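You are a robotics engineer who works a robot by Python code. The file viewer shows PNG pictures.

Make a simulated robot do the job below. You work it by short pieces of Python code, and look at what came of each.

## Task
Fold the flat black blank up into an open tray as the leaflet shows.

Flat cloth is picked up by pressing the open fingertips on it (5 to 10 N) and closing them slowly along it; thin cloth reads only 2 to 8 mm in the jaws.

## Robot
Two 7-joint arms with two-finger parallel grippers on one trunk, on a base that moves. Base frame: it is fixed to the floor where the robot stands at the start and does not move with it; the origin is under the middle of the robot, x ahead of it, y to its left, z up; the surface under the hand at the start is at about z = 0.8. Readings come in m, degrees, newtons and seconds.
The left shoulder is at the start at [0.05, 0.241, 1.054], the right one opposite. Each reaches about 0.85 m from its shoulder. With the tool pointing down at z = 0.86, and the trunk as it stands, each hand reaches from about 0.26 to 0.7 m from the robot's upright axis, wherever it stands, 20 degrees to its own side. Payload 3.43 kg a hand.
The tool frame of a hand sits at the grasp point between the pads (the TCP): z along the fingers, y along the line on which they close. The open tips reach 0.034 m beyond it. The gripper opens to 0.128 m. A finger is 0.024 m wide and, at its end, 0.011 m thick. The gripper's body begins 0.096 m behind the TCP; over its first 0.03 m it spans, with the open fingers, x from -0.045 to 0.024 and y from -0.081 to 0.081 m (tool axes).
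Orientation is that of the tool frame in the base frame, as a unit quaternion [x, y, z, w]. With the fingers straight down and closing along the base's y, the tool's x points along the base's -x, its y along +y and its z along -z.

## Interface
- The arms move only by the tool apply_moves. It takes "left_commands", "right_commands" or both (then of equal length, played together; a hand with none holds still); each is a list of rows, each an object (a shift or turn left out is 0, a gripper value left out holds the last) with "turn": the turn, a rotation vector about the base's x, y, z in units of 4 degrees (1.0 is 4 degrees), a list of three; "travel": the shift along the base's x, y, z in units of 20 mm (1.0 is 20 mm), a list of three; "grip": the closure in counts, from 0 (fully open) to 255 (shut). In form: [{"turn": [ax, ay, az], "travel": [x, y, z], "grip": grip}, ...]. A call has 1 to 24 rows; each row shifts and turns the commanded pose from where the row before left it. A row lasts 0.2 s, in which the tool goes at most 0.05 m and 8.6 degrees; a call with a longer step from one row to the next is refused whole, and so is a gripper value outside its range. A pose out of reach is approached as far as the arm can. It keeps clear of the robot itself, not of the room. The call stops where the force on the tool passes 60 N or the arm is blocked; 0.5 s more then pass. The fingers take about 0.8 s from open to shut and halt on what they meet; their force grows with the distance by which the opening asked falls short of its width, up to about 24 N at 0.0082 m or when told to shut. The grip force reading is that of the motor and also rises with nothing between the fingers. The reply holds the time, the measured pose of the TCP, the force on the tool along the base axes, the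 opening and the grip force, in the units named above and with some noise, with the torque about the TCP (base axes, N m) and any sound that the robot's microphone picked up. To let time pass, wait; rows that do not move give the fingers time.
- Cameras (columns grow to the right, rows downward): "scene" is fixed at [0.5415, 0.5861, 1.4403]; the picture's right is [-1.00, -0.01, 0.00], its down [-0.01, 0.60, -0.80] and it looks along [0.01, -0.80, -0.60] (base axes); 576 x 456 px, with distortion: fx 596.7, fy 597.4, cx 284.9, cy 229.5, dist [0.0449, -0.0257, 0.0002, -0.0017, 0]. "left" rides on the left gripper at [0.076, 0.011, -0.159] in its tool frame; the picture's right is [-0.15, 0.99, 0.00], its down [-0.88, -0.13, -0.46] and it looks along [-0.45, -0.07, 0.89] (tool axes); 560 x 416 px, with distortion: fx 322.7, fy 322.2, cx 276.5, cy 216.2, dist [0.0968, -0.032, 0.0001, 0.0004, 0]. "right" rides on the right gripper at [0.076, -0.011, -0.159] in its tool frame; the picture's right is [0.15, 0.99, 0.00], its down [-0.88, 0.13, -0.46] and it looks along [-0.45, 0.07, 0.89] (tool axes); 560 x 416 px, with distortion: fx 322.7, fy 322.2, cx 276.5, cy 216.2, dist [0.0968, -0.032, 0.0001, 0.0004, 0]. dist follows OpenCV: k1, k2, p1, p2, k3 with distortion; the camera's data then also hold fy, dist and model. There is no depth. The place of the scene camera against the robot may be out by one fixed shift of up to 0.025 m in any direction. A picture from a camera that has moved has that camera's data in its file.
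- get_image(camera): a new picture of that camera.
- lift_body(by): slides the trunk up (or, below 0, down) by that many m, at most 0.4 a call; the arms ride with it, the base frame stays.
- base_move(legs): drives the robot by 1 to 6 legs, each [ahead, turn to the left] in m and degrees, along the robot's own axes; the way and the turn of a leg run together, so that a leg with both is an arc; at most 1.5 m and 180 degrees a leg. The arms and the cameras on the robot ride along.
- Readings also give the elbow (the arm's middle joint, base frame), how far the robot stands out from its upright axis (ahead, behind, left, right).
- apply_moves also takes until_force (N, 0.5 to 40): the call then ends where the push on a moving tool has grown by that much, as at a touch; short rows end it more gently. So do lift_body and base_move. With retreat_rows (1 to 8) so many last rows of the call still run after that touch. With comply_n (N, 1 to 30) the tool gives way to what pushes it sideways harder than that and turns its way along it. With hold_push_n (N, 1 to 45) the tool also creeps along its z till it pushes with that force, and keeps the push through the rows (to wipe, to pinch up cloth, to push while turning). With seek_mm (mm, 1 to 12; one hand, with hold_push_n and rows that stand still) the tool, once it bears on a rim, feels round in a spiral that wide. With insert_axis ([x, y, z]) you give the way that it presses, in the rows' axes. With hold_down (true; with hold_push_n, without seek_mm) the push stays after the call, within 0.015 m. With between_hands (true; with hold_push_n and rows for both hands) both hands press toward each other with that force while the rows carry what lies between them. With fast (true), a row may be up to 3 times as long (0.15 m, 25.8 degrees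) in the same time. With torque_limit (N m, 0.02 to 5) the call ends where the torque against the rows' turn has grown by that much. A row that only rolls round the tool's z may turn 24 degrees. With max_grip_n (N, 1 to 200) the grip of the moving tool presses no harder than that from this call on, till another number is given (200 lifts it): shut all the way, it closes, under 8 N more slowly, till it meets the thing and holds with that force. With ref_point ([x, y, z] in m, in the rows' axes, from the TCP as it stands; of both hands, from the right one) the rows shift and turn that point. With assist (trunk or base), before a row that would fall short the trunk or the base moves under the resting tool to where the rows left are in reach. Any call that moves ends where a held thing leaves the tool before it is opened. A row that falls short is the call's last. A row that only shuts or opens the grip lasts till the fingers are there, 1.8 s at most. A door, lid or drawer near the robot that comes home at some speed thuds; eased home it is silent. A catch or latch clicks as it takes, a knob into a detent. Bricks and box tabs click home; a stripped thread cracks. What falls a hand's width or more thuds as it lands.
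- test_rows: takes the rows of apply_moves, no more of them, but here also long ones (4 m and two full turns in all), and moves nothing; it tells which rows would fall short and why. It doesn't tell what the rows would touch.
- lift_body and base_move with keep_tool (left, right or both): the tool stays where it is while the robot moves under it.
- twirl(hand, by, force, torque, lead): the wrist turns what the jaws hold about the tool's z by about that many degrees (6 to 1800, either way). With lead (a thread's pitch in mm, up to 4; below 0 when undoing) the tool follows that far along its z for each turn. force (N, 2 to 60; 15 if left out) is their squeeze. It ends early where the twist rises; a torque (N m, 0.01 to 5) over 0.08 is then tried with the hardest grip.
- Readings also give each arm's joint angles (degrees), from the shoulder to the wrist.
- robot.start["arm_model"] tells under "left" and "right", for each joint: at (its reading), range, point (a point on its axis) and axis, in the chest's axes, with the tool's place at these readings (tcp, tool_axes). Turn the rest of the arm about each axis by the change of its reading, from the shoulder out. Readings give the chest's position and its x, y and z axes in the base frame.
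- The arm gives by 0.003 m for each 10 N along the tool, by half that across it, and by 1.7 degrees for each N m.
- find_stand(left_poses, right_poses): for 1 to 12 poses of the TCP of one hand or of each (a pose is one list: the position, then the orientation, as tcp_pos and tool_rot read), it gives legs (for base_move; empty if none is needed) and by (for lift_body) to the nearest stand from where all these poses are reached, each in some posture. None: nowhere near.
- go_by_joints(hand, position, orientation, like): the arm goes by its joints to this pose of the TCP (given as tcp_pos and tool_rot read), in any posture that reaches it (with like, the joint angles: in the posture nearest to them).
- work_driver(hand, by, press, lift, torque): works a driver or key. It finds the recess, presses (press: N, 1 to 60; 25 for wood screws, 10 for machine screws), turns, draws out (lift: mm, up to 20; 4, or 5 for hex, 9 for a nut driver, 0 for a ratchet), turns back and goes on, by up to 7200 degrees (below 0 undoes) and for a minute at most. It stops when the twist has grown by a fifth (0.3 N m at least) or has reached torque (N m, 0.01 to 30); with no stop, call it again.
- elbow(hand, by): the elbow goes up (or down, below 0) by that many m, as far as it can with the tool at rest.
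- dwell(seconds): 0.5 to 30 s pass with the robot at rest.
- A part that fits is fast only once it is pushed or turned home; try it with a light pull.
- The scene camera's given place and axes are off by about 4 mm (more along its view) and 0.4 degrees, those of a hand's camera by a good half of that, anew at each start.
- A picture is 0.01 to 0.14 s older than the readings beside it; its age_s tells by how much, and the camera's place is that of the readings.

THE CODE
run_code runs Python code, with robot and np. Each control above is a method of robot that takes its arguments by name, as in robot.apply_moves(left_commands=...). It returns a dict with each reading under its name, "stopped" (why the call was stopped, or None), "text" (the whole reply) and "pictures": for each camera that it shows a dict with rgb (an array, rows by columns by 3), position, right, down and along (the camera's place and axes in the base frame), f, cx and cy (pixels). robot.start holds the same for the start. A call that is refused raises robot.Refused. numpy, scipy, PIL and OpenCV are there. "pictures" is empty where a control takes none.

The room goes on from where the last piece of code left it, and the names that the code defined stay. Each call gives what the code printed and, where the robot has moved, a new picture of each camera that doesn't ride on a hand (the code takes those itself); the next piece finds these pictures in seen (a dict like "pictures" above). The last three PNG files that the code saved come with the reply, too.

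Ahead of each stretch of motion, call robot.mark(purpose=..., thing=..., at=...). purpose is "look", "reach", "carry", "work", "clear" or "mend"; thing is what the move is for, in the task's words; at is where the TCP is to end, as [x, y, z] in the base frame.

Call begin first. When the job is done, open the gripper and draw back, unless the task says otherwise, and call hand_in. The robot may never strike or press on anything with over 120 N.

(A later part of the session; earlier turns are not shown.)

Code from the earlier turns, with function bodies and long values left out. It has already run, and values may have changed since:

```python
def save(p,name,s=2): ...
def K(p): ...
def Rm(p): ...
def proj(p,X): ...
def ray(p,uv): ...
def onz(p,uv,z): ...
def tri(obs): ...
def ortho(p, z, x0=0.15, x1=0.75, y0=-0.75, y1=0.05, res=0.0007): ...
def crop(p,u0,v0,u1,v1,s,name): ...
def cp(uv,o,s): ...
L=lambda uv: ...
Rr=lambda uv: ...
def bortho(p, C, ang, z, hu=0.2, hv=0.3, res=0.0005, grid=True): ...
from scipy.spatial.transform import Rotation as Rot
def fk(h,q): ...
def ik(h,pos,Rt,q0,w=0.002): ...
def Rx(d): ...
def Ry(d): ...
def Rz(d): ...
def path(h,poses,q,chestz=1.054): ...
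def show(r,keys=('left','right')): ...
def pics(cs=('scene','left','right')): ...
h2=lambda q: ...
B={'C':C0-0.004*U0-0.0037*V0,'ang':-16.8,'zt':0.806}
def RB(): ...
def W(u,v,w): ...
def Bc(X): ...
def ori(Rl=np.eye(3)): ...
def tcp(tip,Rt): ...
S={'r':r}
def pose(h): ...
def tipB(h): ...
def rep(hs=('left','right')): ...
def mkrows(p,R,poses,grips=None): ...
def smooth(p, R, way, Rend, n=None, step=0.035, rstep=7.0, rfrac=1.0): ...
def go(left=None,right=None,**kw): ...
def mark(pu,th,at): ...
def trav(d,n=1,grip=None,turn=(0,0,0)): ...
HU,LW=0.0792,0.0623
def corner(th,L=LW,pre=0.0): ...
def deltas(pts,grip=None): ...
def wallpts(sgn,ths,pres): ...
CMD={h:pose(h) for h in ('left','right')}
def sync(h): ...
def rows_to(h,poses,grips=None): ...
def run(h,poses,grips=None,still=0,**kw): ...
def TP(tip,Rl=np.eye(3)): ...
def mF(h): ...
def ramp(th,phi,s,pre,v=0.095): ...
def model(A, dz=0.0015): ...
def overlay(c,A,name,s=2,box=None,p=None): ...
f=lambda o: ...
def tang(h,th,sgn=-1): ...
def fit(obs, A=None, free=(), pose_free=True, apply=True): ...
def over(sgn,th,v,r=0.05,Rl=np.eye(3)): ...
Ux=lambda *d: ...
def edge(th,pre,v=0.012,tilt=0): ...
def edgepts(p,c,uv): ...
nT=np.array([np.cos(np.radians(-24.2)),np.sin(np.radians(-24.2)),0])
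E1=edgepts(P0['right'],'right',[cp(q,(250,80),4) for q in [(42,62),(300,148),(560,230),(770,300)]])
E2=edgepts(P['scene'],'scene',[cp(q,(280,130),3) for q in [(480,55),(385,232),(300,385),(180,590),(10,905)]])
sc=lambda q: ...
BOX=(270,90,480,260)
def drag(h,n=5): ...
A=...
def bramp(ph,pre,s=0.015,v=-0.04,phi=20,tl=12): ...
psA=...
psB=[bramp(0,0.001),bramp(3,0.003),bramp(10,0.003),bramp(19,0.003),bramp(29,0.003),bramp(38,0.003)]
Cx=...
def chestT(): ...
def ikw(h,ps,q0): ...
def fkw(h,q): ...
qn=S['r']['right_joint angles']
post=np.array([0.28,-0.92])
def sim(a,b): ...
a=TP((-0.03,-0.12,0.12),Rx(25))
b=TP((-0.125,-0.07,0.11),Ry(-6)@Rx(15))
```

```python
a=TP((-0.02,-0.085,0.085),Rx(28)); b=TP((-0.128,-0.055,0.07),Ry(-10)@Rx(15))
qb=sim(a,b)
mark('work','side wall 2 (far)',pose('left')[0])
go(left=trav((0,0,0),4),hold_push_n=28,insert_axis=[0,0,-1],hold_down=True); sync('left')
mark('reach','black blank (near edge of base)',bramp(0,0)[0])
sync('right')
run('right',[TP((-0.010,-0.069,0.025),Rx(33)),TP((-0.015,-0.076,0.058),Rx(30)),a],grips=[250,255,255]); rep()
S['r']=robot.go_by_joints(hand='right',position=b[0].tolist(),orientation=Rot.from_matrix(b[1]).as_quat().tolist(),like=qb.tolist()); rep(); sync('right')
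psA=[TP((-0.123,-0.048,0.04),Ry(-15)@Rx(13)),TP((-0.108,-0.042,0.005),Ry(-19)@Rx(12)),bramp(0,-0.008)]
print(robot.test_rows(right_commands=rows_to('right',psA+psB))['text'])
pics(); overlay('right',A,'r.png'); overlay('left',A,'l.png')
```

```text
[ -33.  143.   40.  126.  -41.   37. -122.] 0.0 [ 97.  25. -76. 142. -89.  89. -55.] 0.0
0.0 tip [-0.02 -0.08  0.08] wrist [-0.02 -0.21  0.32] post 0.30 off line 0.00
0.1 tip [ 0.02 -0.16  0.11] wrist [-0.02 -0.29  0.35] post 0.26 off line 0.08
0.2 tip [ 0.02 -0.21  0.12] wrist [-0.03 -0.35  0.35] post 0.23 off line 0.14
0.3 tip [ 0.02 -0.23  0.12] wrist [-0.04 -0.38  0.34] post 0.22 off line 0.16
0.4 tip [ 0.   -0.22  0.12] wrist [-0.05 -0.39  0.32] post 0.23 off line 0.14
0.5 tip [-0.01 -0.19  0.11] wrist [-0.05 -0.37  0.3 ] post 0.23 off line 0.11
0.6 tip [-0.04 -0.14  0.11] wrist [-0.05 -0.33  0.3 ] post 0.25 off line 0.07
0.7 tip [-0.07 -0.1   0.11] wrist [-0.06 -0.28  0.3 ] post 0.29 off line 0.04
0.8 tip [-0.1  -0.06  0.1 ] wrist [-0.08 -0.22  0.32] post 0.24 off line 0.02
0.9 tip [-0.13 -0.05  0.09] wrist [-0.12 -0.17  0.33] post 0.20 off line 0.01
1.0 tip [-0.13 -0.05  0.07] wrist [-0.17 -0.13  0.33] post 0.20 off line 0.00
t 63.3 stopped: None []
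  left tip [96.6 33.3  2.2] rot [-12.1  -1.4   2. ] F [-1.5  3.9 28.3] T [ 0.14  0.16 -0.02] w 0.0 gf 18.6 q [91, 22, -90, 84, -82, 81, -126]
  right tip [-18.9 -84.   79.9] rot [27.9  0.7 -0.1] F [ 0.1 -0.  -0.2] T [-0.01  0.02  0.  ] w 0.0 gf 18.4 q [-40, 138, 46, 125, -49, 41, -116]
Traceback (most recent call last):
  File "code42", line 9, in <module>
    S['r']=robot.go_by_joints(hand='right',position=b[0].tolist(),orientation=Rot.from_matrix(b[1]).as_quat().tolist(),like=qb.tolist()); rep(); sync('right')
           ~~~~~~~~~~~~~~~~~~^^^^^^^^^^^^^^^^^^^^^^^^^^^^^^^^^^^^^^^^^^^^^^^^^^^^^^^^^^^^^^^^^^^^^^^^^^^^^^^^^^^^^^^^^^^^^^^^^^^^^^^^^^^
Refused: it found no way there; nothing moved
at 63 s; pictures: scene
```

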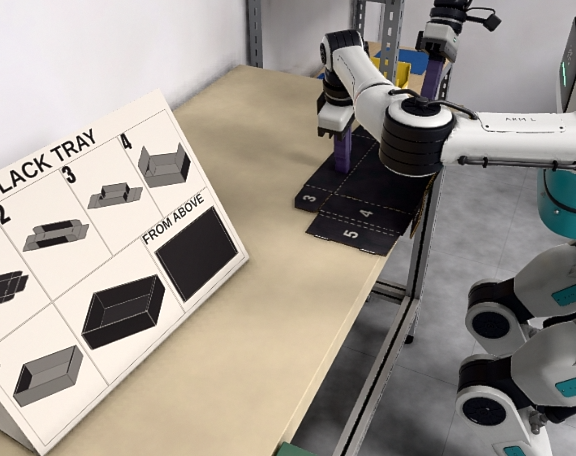

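```python
qn=S['r']['right_joint angles']; like=[80,40,-80,125,-85,80,-95]
for nm,ps in [('ramp20',bramp(0,-0.008)),('ramp15',bramp(0,-0.008,phi=15,tl=5)),('ramp15b',bramp(0,-0.008,v=-0.02,phi=15,tl=0)),('top',bramp(38,0.003,phi=15,tl=5)),('out',TP((-0.125,-0.04,0.07),Ry(0)@Rx(5))),('near ear',TP((-0.135,-0.16,0.03))),('near ear t',TP((-0.135,-0.16,0.03),Ry(10))),('hook',TP((-0.085,-0.27,0),Rx(20)))]:
    q,e=ikw('right',ps,like); print(nm,q.round(),round(e,2))
a=pose('right')
for b in [TP((-0.07,-0.07,0.10),Rx(12)),TP((-0.11,-0.05,0.09),Rx(6))]:
    qb=sim(a,b)
```

```text
ramp20 [  82.   18.  -89.  141. -120.   98.  -54.] 0.0
ramp15 [  87.   15.  -90.  133. -108.   97.  -55.] 0.0
ramp15b [  90.    7.  -91.  125. -103.   98.  -54.] 0.0
top [101.  19. -81. 125. -90.  96. -66.] 0.0
out [ 99.  19. -79. 125. -77.  92. -63.] 0.0
near ear [ 94.  39. -81. 143. -79.  94. -67.] 0.0
near ear t [ 91.  41. -81. 135. -72.  94. -76.] 0.0
hook [  81.   92.  -80.  142.  -79.   73. -123.] 0.0
[ -40.  138.   47.  125.  -49.   41. -116.] 0.0 [ 97.  33. -74. 124. -76.  91. -78.] 0.0
0.0 tip [-0.02 -0.08  0.08] wrist [-0.02 -0.21  0.32] post 0.29 off line 0.00
0.1 tip [ 0.03 -0.16  0.11] wrist [-0.01 -0.28  0.35] post 0.25 off line 0.09
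0.2 tip [ 0.05 -0.22  0.13] wrist [-0.01 -0.35  0.36] post 0.21 off line 0.16
0.3 tip [ 0.05 -0.26  0.13] wrist [-0.02 -0.4   0.35] post 0.20 off line 0.19
0.4 tip [ 0.04 -0.26  0.12] wrist [-0.02 -0.42  0.33] post 0.20 off line 0.19
0.5 tip [ 0.03 -0.23  0.12] wrist [-0.02 -0.41  0.31] post 0.19 off line 0.16
0.6 tip [ 0.01 -0.19  0.12] wrist [-0.01 -0.38  0.3 ] post 0.19 off line 0.12
0.7 tip [-0.01 -0.14  0.12] wrist [ 0.   -0.33  0.31] post 0.21 off line 0.07
0.8 tip [-0.04 -0.1   0.12] wrist [-0.   -0.26  0.33] post 0.26 off line 0.04
0.9 tip [-0.06 -0.07  0.11] wrist [-0.03 -0.19  0.35] post 0.22 off line 0.01
1.0 tip [-0.07 -0.07  0.1 ] wrist [-0.07 -0.13  0.36] post 0.20 off line 0.00
[ -40.  138.   47.  125.  -49.   41. -116.] 0.0 [101.  22. -77. 124. -75.  93. -67.] 0.0
0.0 tip [-0.02 -0.08  0.08] wrist [-0.02 -0.21  0.32] post 0.29 off line 0.00
0.1 tip [ 0.03 -0.16  0.11] wrist [-0.01 -0.29  0.35] post 0.25 off line 0.10
0.2 tip [ 0.05 -0.22  0.13] wrist [-0.02 -0.36  0.35] post 0.21 off line 0.16
0.3 tip [ 0.04 -0.25  0.13] wrist [-0.02 -0.4   0.34] post 0.20 off line 0.18
0.4 tip [ 0.04 -0.24  0.12] wrist [-0.02 -0.42  0.32] post 0.19 off line 0.17
0.5 tip [ 0.02 -0.2   0.12] wrist [-0.01 -0.4   0.3 ] post 0.19 off line 0.14
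0.6 tip [-0.   -0.15  0.12] wrist [ 0.   -0.36  0.3 ] post 0.20 off line 0.08
0.7 tip [-0.04 -0.1   0.13] wrist [ 0.   -0.29  0.31] post 0.24 off line 0.05
0.8 tip [-0.08 -0.06  0.12] wrist [-0.02 -0.21  0.33] post 0.23 off line 0.03
0.9 tip [-0.11 -0.04  0.11] wrist [-0.06 -0.14  0.35] post 0.20 off line 0.02
1.0 tip [-0.11 -0.05  0.09] wrist [-0.11 -0.08  0.36] post 0.21 off line 0.00
at 63 s; pictures: none, as the robot has not moved
```

```python
mark('reach','black blank (near edge of base)',bramp(0,0)[0])
go(left=trav((0,0,0.005),1)); rep(('left',))
S['r']=robot.base_move(legs=[[-0.04,0]],keep_tool='left'); rep(); print(S['r']['robot x, y, heading']); sync('left'); sync('right')
qn=S['r']['right_joint angles']; a=pose('right'); b=TP((-0.128,-0.05,0.075),Ry(-8)@Rx(10)); qb=sim(a,b)
pics(); overlay('left',A,'l.png')
```

```text
t 63.9 stopped: None []
  left tip [96.6 33.2  2.4] rot [-12.   -1.3   2.2] F [ 0.1  3.  19.4] T [0.14 0.05 0.02] w 0.0 gf 18.8 q [92, 22, -90, 84, -82, 81, -126]
t 65.2 stopped: None []
  left tip [96.5 33.1  2.5] rot [-12.   -1.5   1.9] F [ 2.1  3.9 18. ] T [ 0.18 -0.08 -0.05] w 0.0 gf 18.5 q [91, 17, -89, 71, -82, 82, -133]
  right tip [-60.1 -91.   80.7] rot [27.9  0.6 -0.3] F [ 0.2 -0.8  0.3] T [-0.    0.01 -0.03] w 0.0 gf 19.2 q [-40, 138, 46, 125, -49, 41, -115]
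[-0.0867, -0.3097, -17.6]
[ -40.  138.   46.  125.  -49.   41. -115.] 0.0 [ 98.  24. -78. 129. -86.  91. -66.] 0.0
0.0 tip [-0.06 -0.09  0.08] wrist [-0.06 -0.22  0.32] post 0.33 off line 0.00
0.1 tip [-0.01 -0.17  0.11] wrist [-0.05 -0.29  0.34] post 0.28 off line 0.09
0.2 tip [ 0.   -0.23  0.12] wrist [-0.06 -0.36  0.35] post 0.25 off line 0.16
0.3 tip [ 0.   -0.26  0.12] wrist [-0.07 -0.4   0.34] post 0.24 off line 0.18
0.4 tip [-0.01 -0.25  0.11] wrist [-0.07 -0.42  0.31] post 0.24 off line 0.17
0.5 tip [-0.02 -0.22  0.1 ] wrist [-0.06 -0.4   0.29] post 0.24 off line 0.14
0.6 tip [-0.04 -0.16  0.1 ] wrist [-0.05 -0.35  0.29] post 0.24 off line 0.08
0.7 tip [-0.07 -0.11  0.1 ] wrist [-0.05 -0.29  0.3 ] post 0.28 off line 0.03
0.8 tip [-0.1  -0.07  0.1 ] wrist [-0.07 -0.22  0.32] post 0.28 off line 0.02
0.9 tip [-0.13 -0.05  0.09] wrist [-0.11 -0.15  0.34] post 0.24 off line 0.01
1.0 tip [-0.13 -0.05  0.07] wrist [-0.16 -0.1   0.34] post 0.24 off line 0.00
at 65 s; pictures: scene, l.png
```

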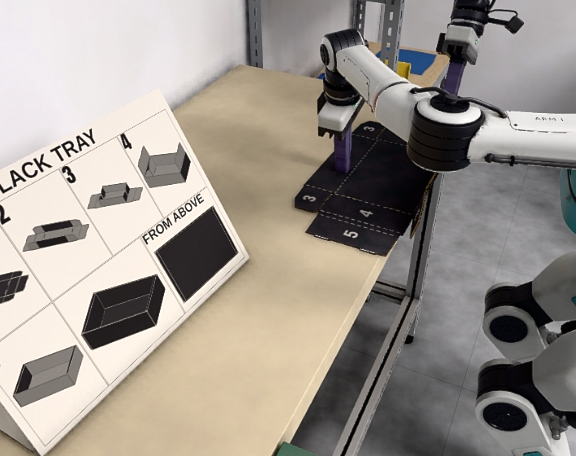

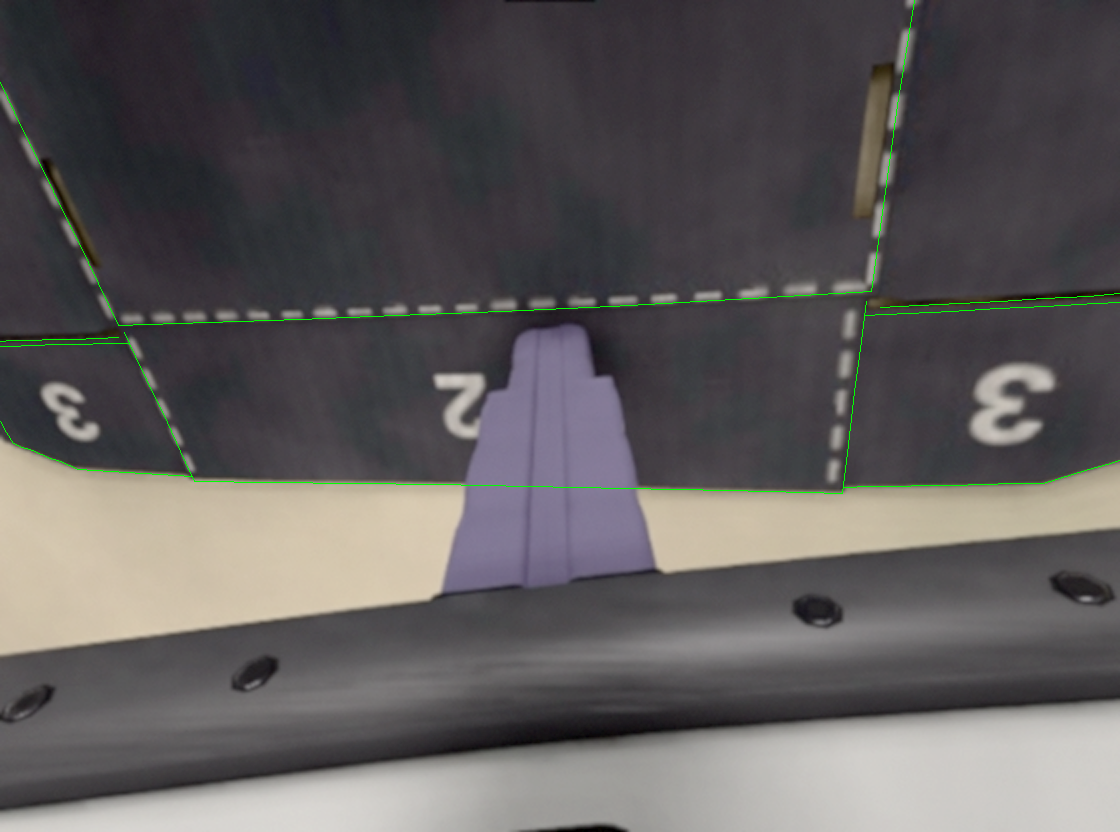

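```python
try:
    S['r']=robot.go_by_joints(hand='right',position=b[0].tolist(),orientation=Rot.from_matrix(b[1]).as_quat().tolist(),like=qb.tolist()); rep(); sync('right')
    psA=[TP((-0.123,-0.046,0.04),Ry(-14)@Rx(11)),TP((-0.108,-0.042,0.005),Ry(-19)@Rx(12)),bramp(0,-0.008)]
    print(robot.test_rows(right_commands=rows_to('right',psA+psB))['text'])
    pics(); overlay('right',A,'r.png')
except robot.Refused as e: print('refused',e)
```

```text
refused it found no way there; nothing moved
at 65 s; pictures: scene
```

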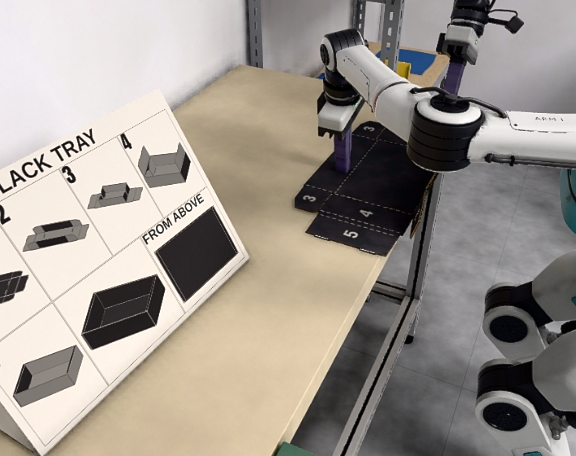

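```python
def swing(b,like):
    qb,e=ikw('right',b,like); qa=np.array(S['r']['right_joint angles']); a=pose('right'); d=b[0]-a[0]; mx=0; lo=1; pp=1
    for s in np.linspace(0,1,21):
        t,R,pts=fkw('right',qa+(qb-qa)*s); k=np.clip((t-a[0])@d/(d@d),0,1); mx=max(mx,np.linalg.norm(t-a[0]-k*d)); lo=min(lo,Bc(t+0.034*R[:,2])[2]); pp=min(pp,np.linalg.norm(pts[5][:2]-post))
    return qb,e,mx,lo,pp
done=False
for tip,Rl in [((-0.12,-0.10,0.10),Rx(12)),((-0.11,-0.14,0.10),Rx(15)),((-0.10,-0.18,0.10),Rx(18)),((-0.08,-0.22,0.11),Rx(20))]:
    b=TP(tip,Rl); qb,e,mx,lo,pp=swing(b,[70,45,-65,130,-80,80,-90]); print(tip,qb.round(),round(e,2),round(mx,3),round(lo,3),round(pp,2))
    if e<0.1 and lo>0.075 and pp>0.15 and not done:
        try:
            S['r']=robot.go_by_joints(hand='right',position=b[0].tolist(),orientation=Rot.from_matrix(b[1]).as_quat().tolist(),like=qb.tolist()); done=True; rep(); sync('right'); break
        except robot.Refused as ex: print('refused',ex)
```

```text
(-0.12, -0.1, 0.1) [ 90.  36. -65. 129. -77.  97. -76.] 0.0 0.184 0.082 0.24
t 70.7 stopped: None []
  left tip [97.4 31.4  4. ] rot [-12.   -1.5   1.9] F [-0.  -0.1  4.6] T [0.05 0.01 0.02] w 0.0 gf 18.7 q [91, 17, -89, 71, -82, 82, -133]
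  right tip [-119.7 -100.   100. ] rot [12.3  0.  -0.1] F [ 0.   0.2 -1.3] T [0.01 0.   0.  ] w 0.0 gf 18.9 q [89, 35, -64, 129, -77, 98, -75]
at 71 s; pictures: scene
```

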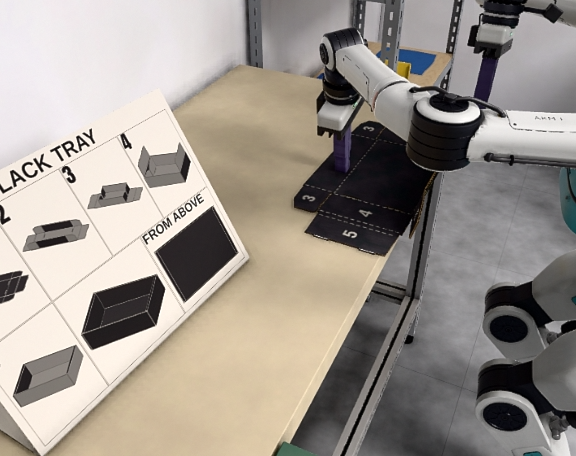

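```python
mark('work','side wall 2 (far)',pose('left')[0])
go(left=trav((0,0,0),4),hold_push_n=28,insert_axis=[0,0,-1],hold_down=True); sync('left'); sync('right')
pics(); overlay('right',A,'r1.png')
psA=[TP((-0.123,-0.082,0.082),Ry(-5)@Rx(12)),TP((-0.124,-0.058,0.052),Ry(-12)@Rx(12)),TP((-0.117,-0.044,0.02),Ry(-17)@Rx(12)),TP((-0.106,-0.04,-0.005),Ry(-20)@Rx(12)),bramp(0,-0.008)]
tr=robot.test_rows(right_commands=rows_to('right',psA+psB))['text']; print(tr)
if 'every row' in tr:
    mark('reach','black blank (near edge of base)',psA[-1][0])
    run('right',psA); rep()
    pics(); overlay('right',A,'r.png'); overlay('left',A,'l.png')
```

```text
every row is in reach
t 73.3 stopped: None []
  left tip [97.1 31.5  0.8] rot [-12.1  -1.8   2. ] F [-3.5  4.1 27.8] T [ 0.11  0.28 -0.01] w 0.0 gf 18.7 q [91, 18, -89, 71, -82, 82, -134]
  right tip [-95.1 -39.3 -16.3] rot [ 11.6 -19.9   2.2] F [0.3 0.8 0.5] T [0.   0.   0.01] w 0.0 gf 18.7 q [83, 22, -89, 135, -119, 93, -63]
at 73 s; pictures: scene, r1.png, r.png, l.png
```

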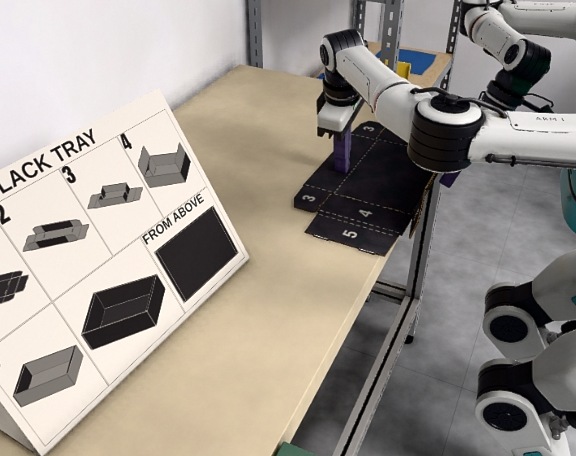

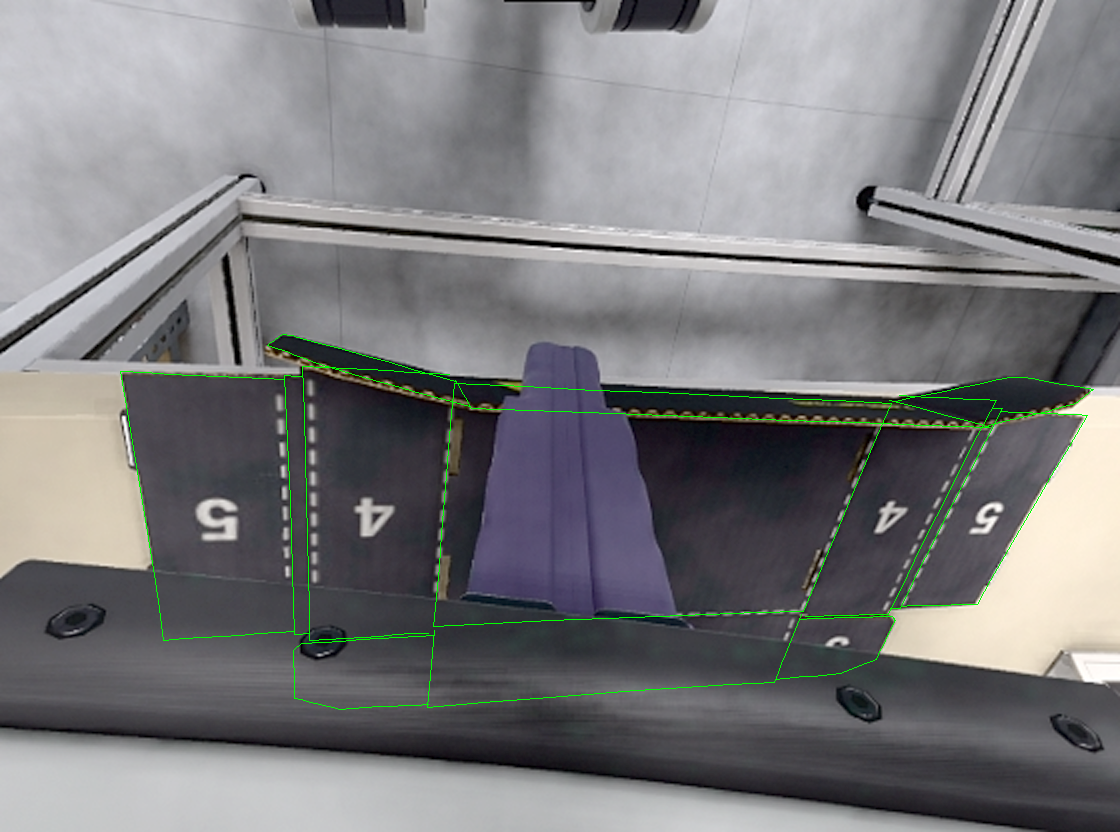

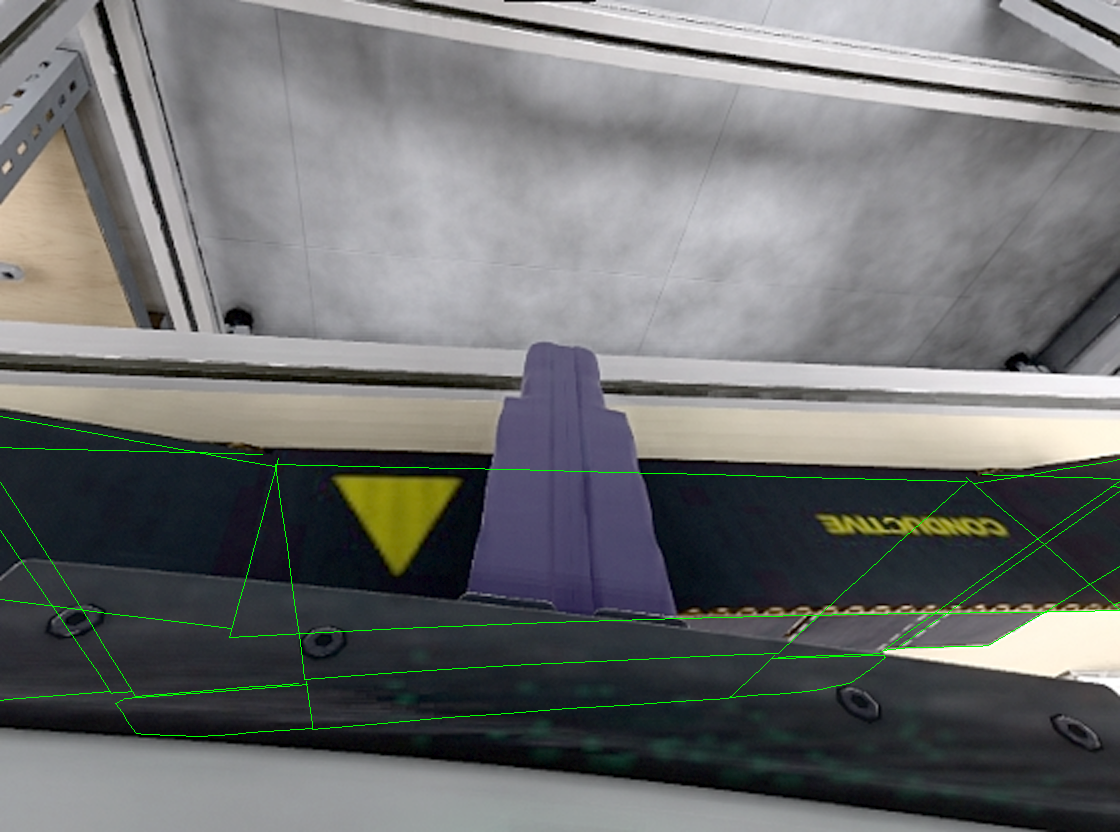

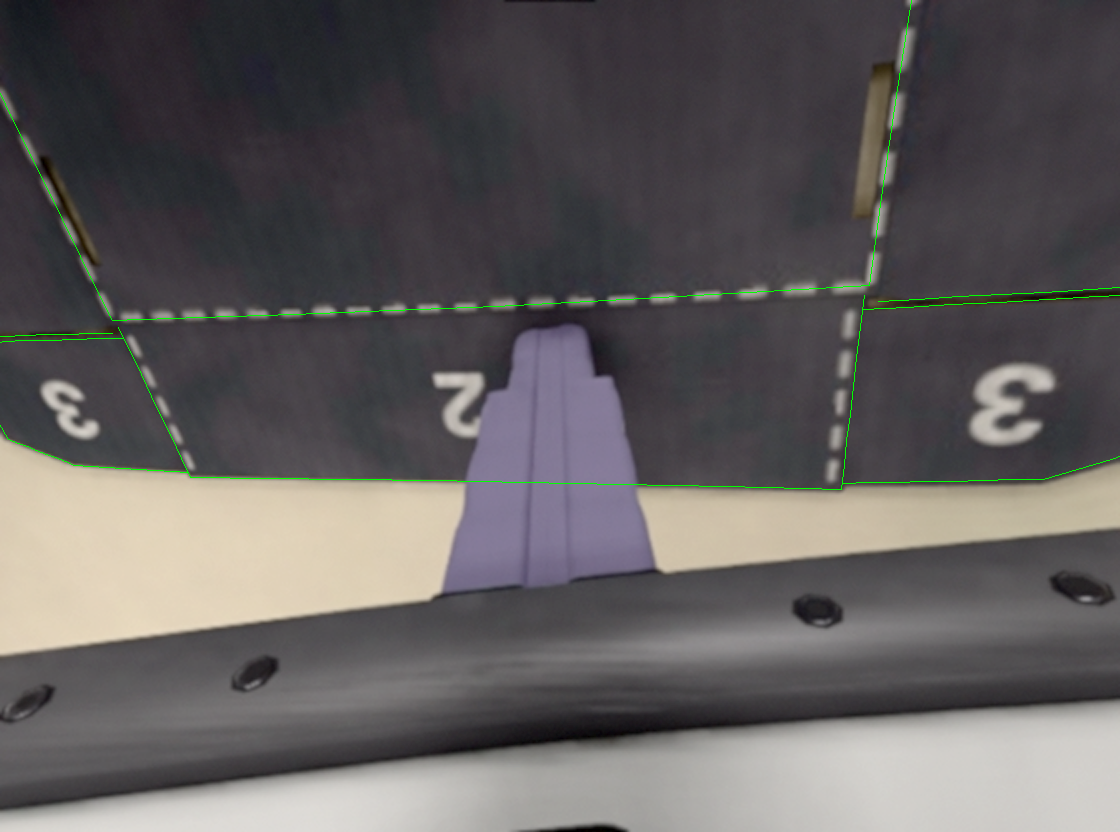

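```python
mark('work','side wall 2 (far)',bramp(40,0.003)[0])
run('right',[bramp(0,-0.002),bramp(0.5,0.002),bramp(3,0.0035),bramp(9,0.0035)],still=2); rep(); print(mF('right'))
pics(); overlay('left',A,'l.png'); overlay('scene',A,'s1.png',5,BOX)
F=mF('right')
if F[2]<-0.8:
    run('right',[bramp(16,0.0035),bramp(24,0.0035),bramp(32,0.003),bramp(39,0.003)],still=2); rep(); print(mF('right'))
    pics(); overlay('scene',A,'s.png',4,(270,40,500,270))
```

```text
t 74.7 stopped: None []
  left tip [97.3 31.4  0.8] rot [-12.2  -1.8   2. ] F [-3.6  3.4 27.3] T [ 0.13  0.26 -0.05] w 0.0 gf 18.8 q [91, 18, -89, 71, -82, 82, -134]
  right tip [-83.7 -39.7   7.5] rot [ 11.7 -19.7   2.5] F [-2.8 -0.6 -2. ] T [-0.03  0.08  0.02] w 0.0 gf 19.4 q [86, 23, -86, 133, -114, 93, -66]
[-3.54 -0.07 -0.82]
t 76.0 stopped: None []
  left tip [100.1  31.9   1.9] rot [-12.3  -2.    1.9] F [-1.3  2.  27. ] T [0.08 0.2  0.02] w 0.0 gf 18.7 q [91, 18, -89, 71, -82, 81, -134]
  right tip [-51.1 -40.2  82.5] rot [ 11.7 -19.8   2.5] F [-4.2  0.7 -0.2] T [0.05 0.07 0.01] w 0.0 gf 18.9 q [93, 25, -76, 126, -101, 96, -74]
[-3.98  1.56  0.91]
at 76 s; pictures: scene, l.png, s1.png, s.png
```

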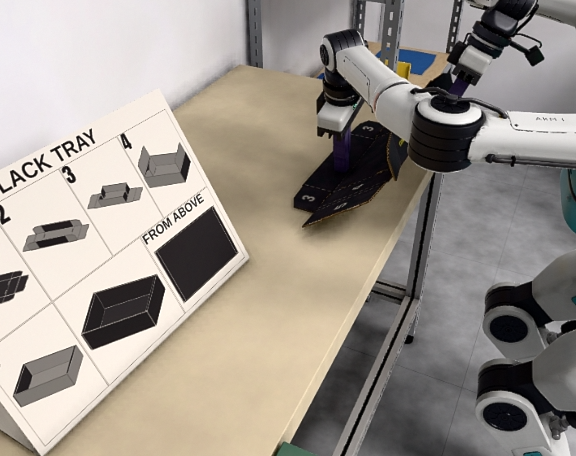

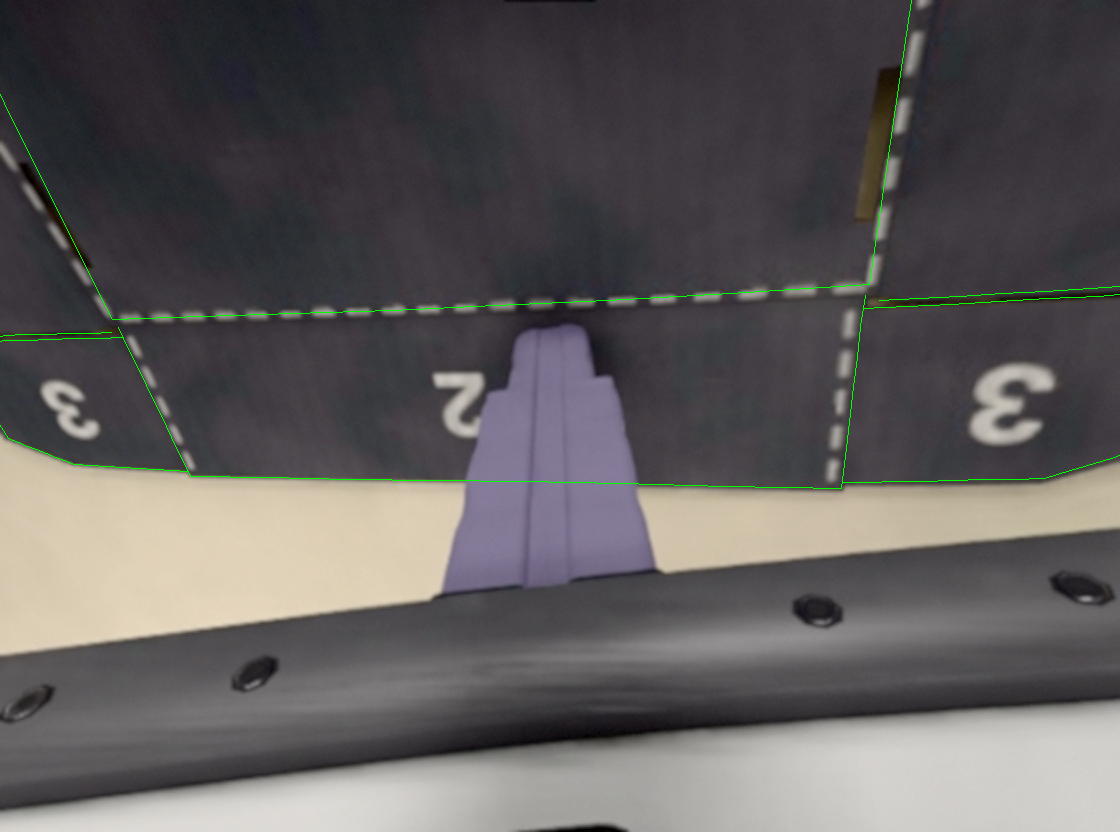

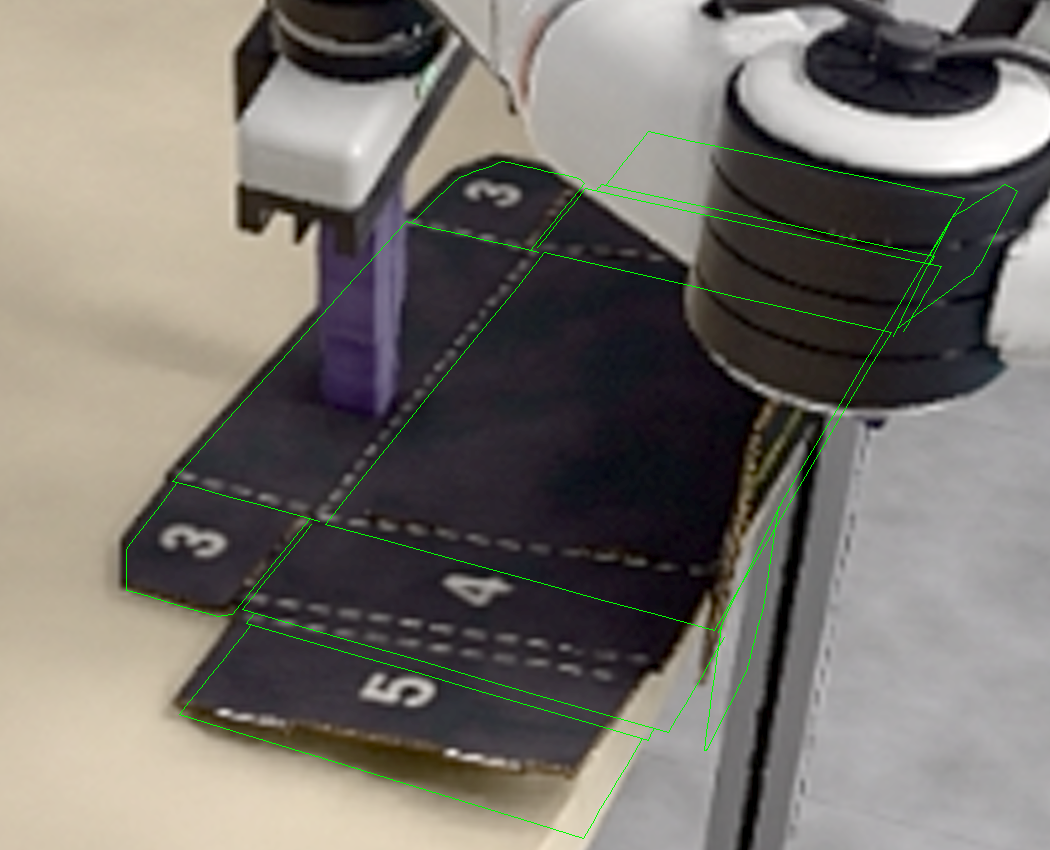

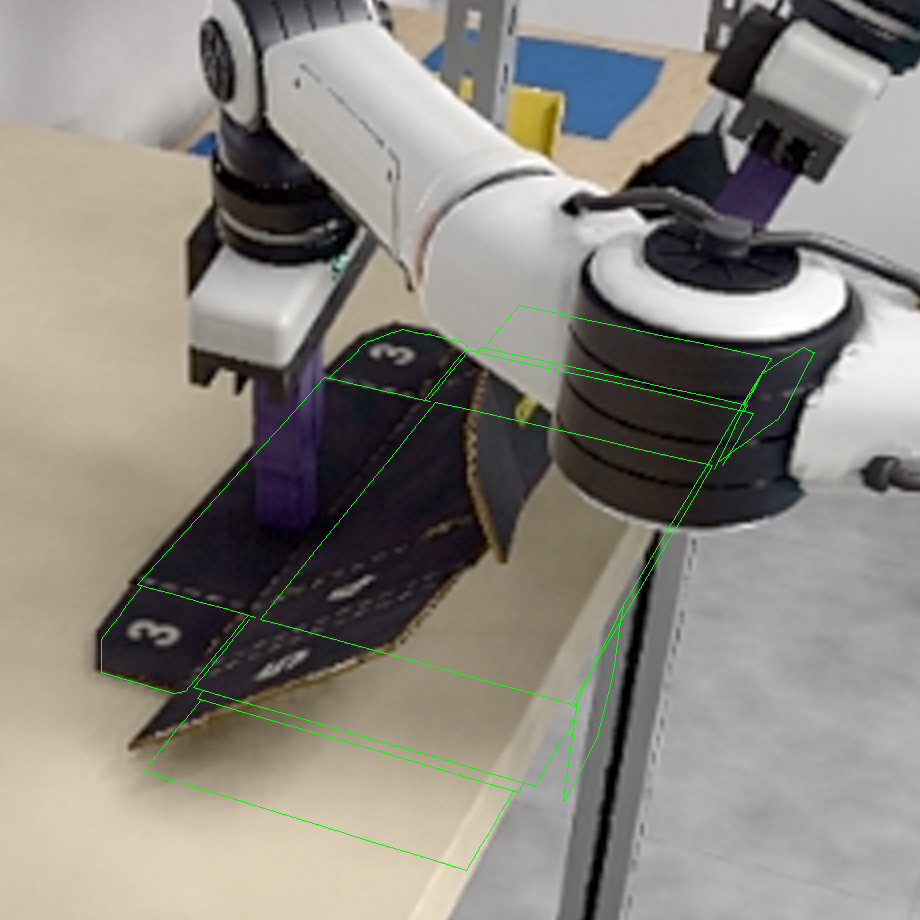

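```python
mark('work','side wall 2 (far)',bramp(13,-0.004)[0])
run('right',[bramp(32,0.002),bramp(22,0.001),bramp(13,-0.004),TP((-0.112,-0.043,0.028),Ry(-16)@Rx(14))])
RH=Rx(30)
pr=[TP((-0.121,-0.045,0.04),Ry(-13)@Rx(16)),TP((-0.124,-0.045,0.062),Ry(-9)@Rx(19)),TP((-0.112,-0.045,0.083),Ry(-5)@Rx(22)),TP((-0.08,-0.045,0.086),Ry(-2)@Rx(25)),TP((-0.045,-0.045,0.074),Rx(28)),TP((-0.015,-0.045,0.05),RH),TP((0.002,-0.045,0.028),RH)]
rl=trav((0,0,0.016))+trav((0.002,0,0.016))+trav((0.012,-0.002,0.014),turn=(3,0,0))+trav((0.018,-0.003,0.004),turn=(3,0,0))+trav((0.018,-0.003,0),turn=(3,0,0))+trav((0.01,-0.002,0),turn=(3,0,-2))+trav((0.003,0,0))
mark('reach','black blank',pr[-1][0])
go(rl,rows_to('right',pr)); rep(); sync('left'); CMD['right']=pr[-1]
pics(); A['f']=16; overlay('left',A,'l.png'); overlay('right',A,'r.png'); overlay('scene',A,'s.png',5,BOX)
```

```text
t 80.5 stopped: None []
  left tip [158.3  28.5  37. ] rot [-0.2 -1.5 -0.3] F [-0.1  0.3 -0.1] T [-0.02  0.01 -0.02] w 0.0 gf 18.8 q [96, -5, -92, 35, -85, 92, -149]
  right tip [  3.3 -46.5  28.9] rot [29.8 -0.2  0.3] F [-0.6 -0.6  0.2] T [0.05 0.03 0.  ] w 0.0 gf 19.2 q [73, 40, -67, 112, -91, 76, -104]
at 80 s; pictures: scene, l.png, r.png, s.png
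```

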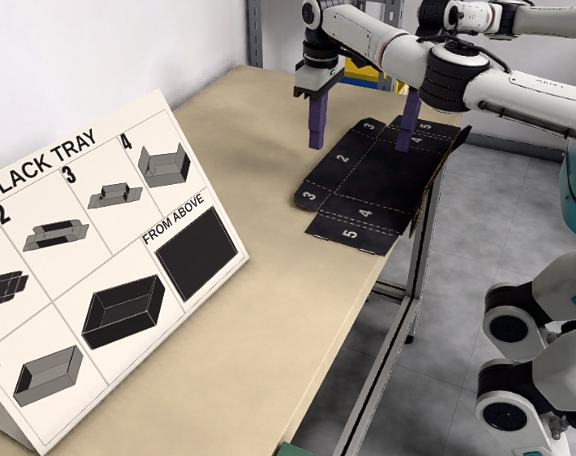

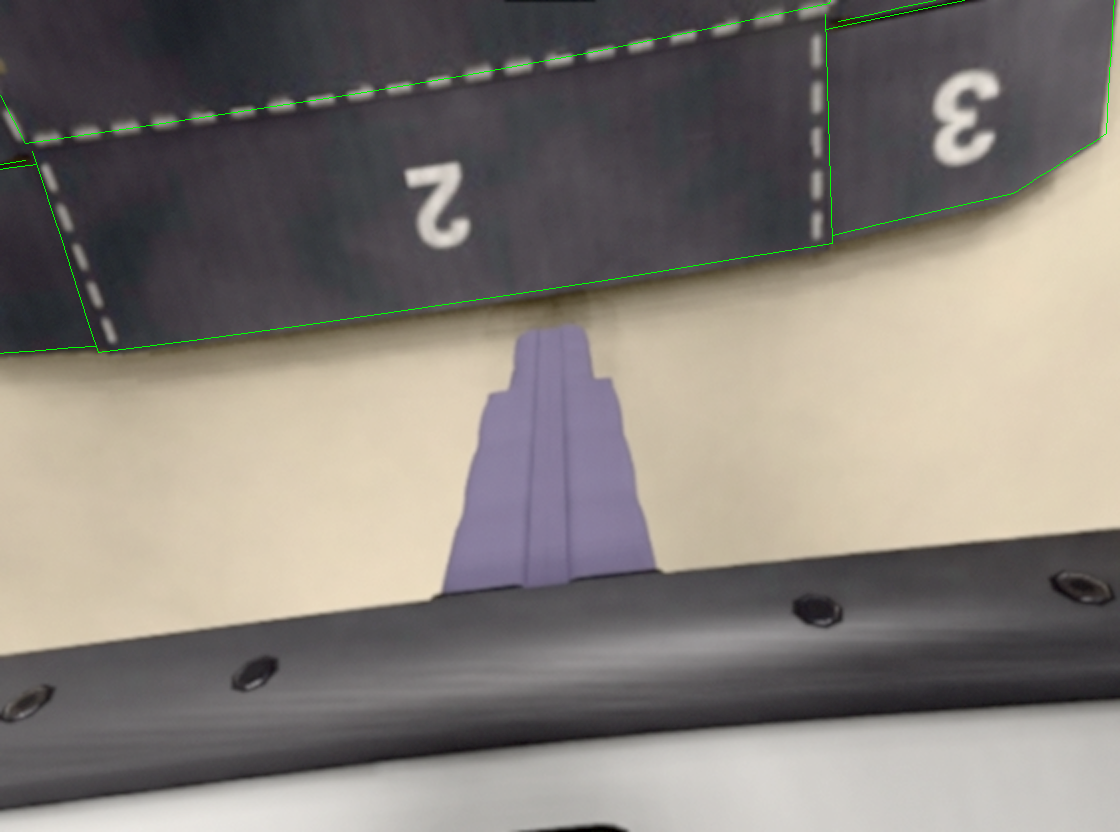

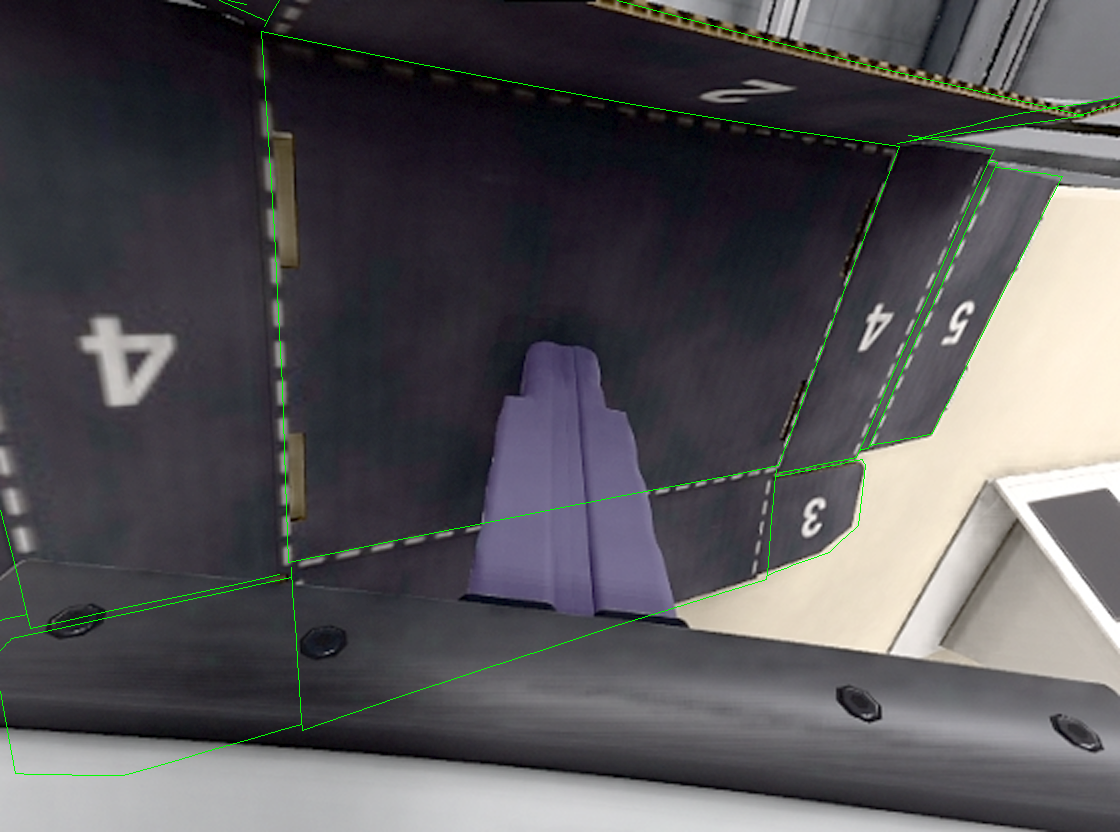

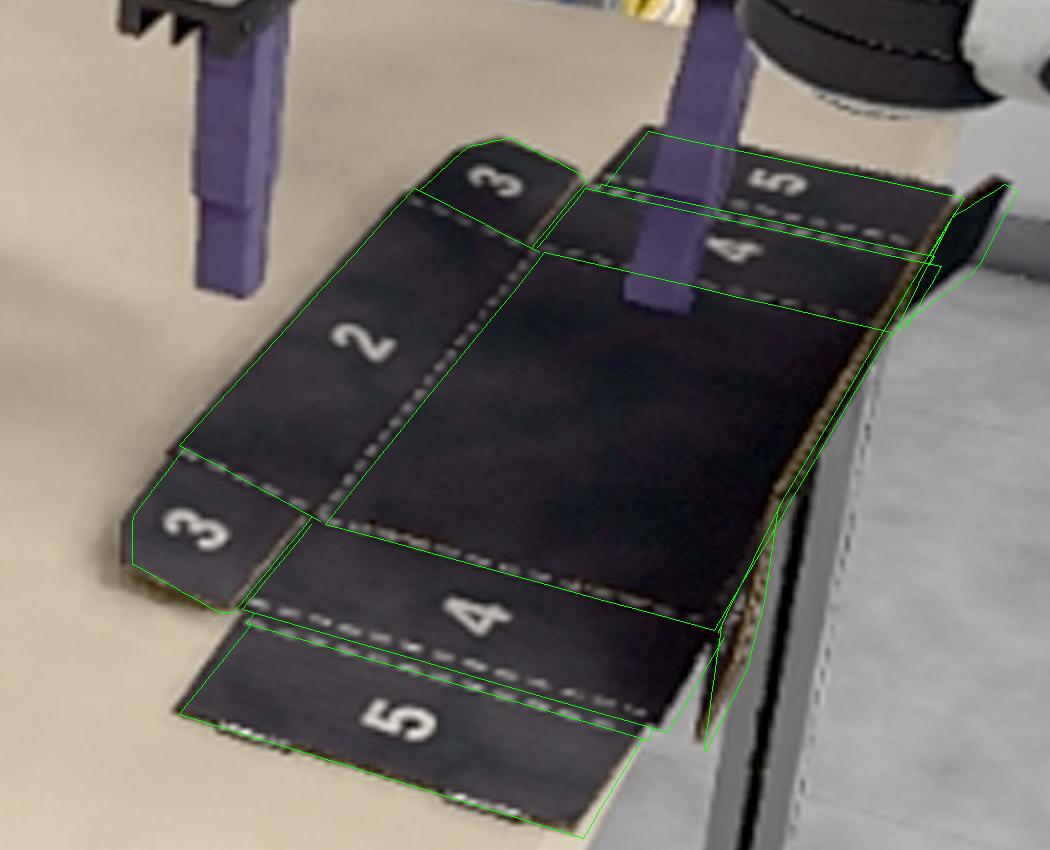

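```python
A=fit([('left','base',1,h2((25,140))),('left','base',0,h2((832,9))),('left','f',2,h2((104,352))),('left','f',1,h2((834,246))),('right','base',0,h2((778,468))),('right','base',1,h2((290,567))),('right','f',1,h2((762,578))),('right','l5',2,h2((1060,180))),('scene','f',1,sc((170,453))),('scene','l5',1,sc((173,711)))],A,free=('f',))
mark('work','black blank',TP((0.002,-0.045,0.006),RH)[0])
run('right',[TP((0.002,-0.045,0.016),RH),TP((0.002,-0.045,0.010),RH)])
go(right=trav((0,0,0),6),hold_push_n=33,insert_axis=[0,0,-1],hold_down=True); sync('right')
def face(th,pre,s,v): 
    c=corner(th,pre=0); return TP((HU+0.001+c[0]+0.012-pre,v,0.0015+c[1]-s))
f0=A['f']; s0=0.0015+corner(f0)[1]-0.001; print(s0)
mark('work','side wall 2 (far)',face(40,0.004,s0,0.022)[0])
run('left',[TP((0.160,0.025,0.02)),TP((0.159,0.022,0.005)),face(f0,-0.002,s0,0.022),face(f0,0.003,s0,0.022),face(f0+3,0.0055,s0,0.022),face(f0+11,0.0055,s0,0.022),face(f0+20,0.005,s0,0.022)],still=2); rep(); print(mF('left'),tang('left',f0+18,1))
pics(); A['f']=f0+18; overlay('left',A,'l.png'); overlay('right',A,'r.png')
```

```text
shift [0.7 1.1 0. ] ang -26.59 {'f': np.float64(14.1)} res [ 1.2  1.4 -0.4 -0.4  0.1  0.  -1.5  0.4  0.2 -0.3  0.1 -2.6  0.5  0.4
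  0.5  0.   0.9 -0.9 -0.   0.5]
0.014182856862870772
t 84.5 stopped: None []
  left tip [145.3  23.6  24.5] rot [ 0.2 -1.7  0.4] F [14.4 -0.1  3.7] T [-0.03 -0.33  0.05] w 0.0 gf 19.2 q [95, -2, -93, 43, -85, 91, -144]
  right tip [  1.5 -45.2   4.8] rot [31.1 -0.3  0.9] F [-5.8 -5.8 32.6] T [0.12 0.26 0.15] w 0.0 gf 18.3 q [69, 41, -68, 112, -94, 73, -106]
[14.72  0.55  4.41] tangential 4.08 radial -14.82
at 85 s; pictures: scene, l.png, r.png
```

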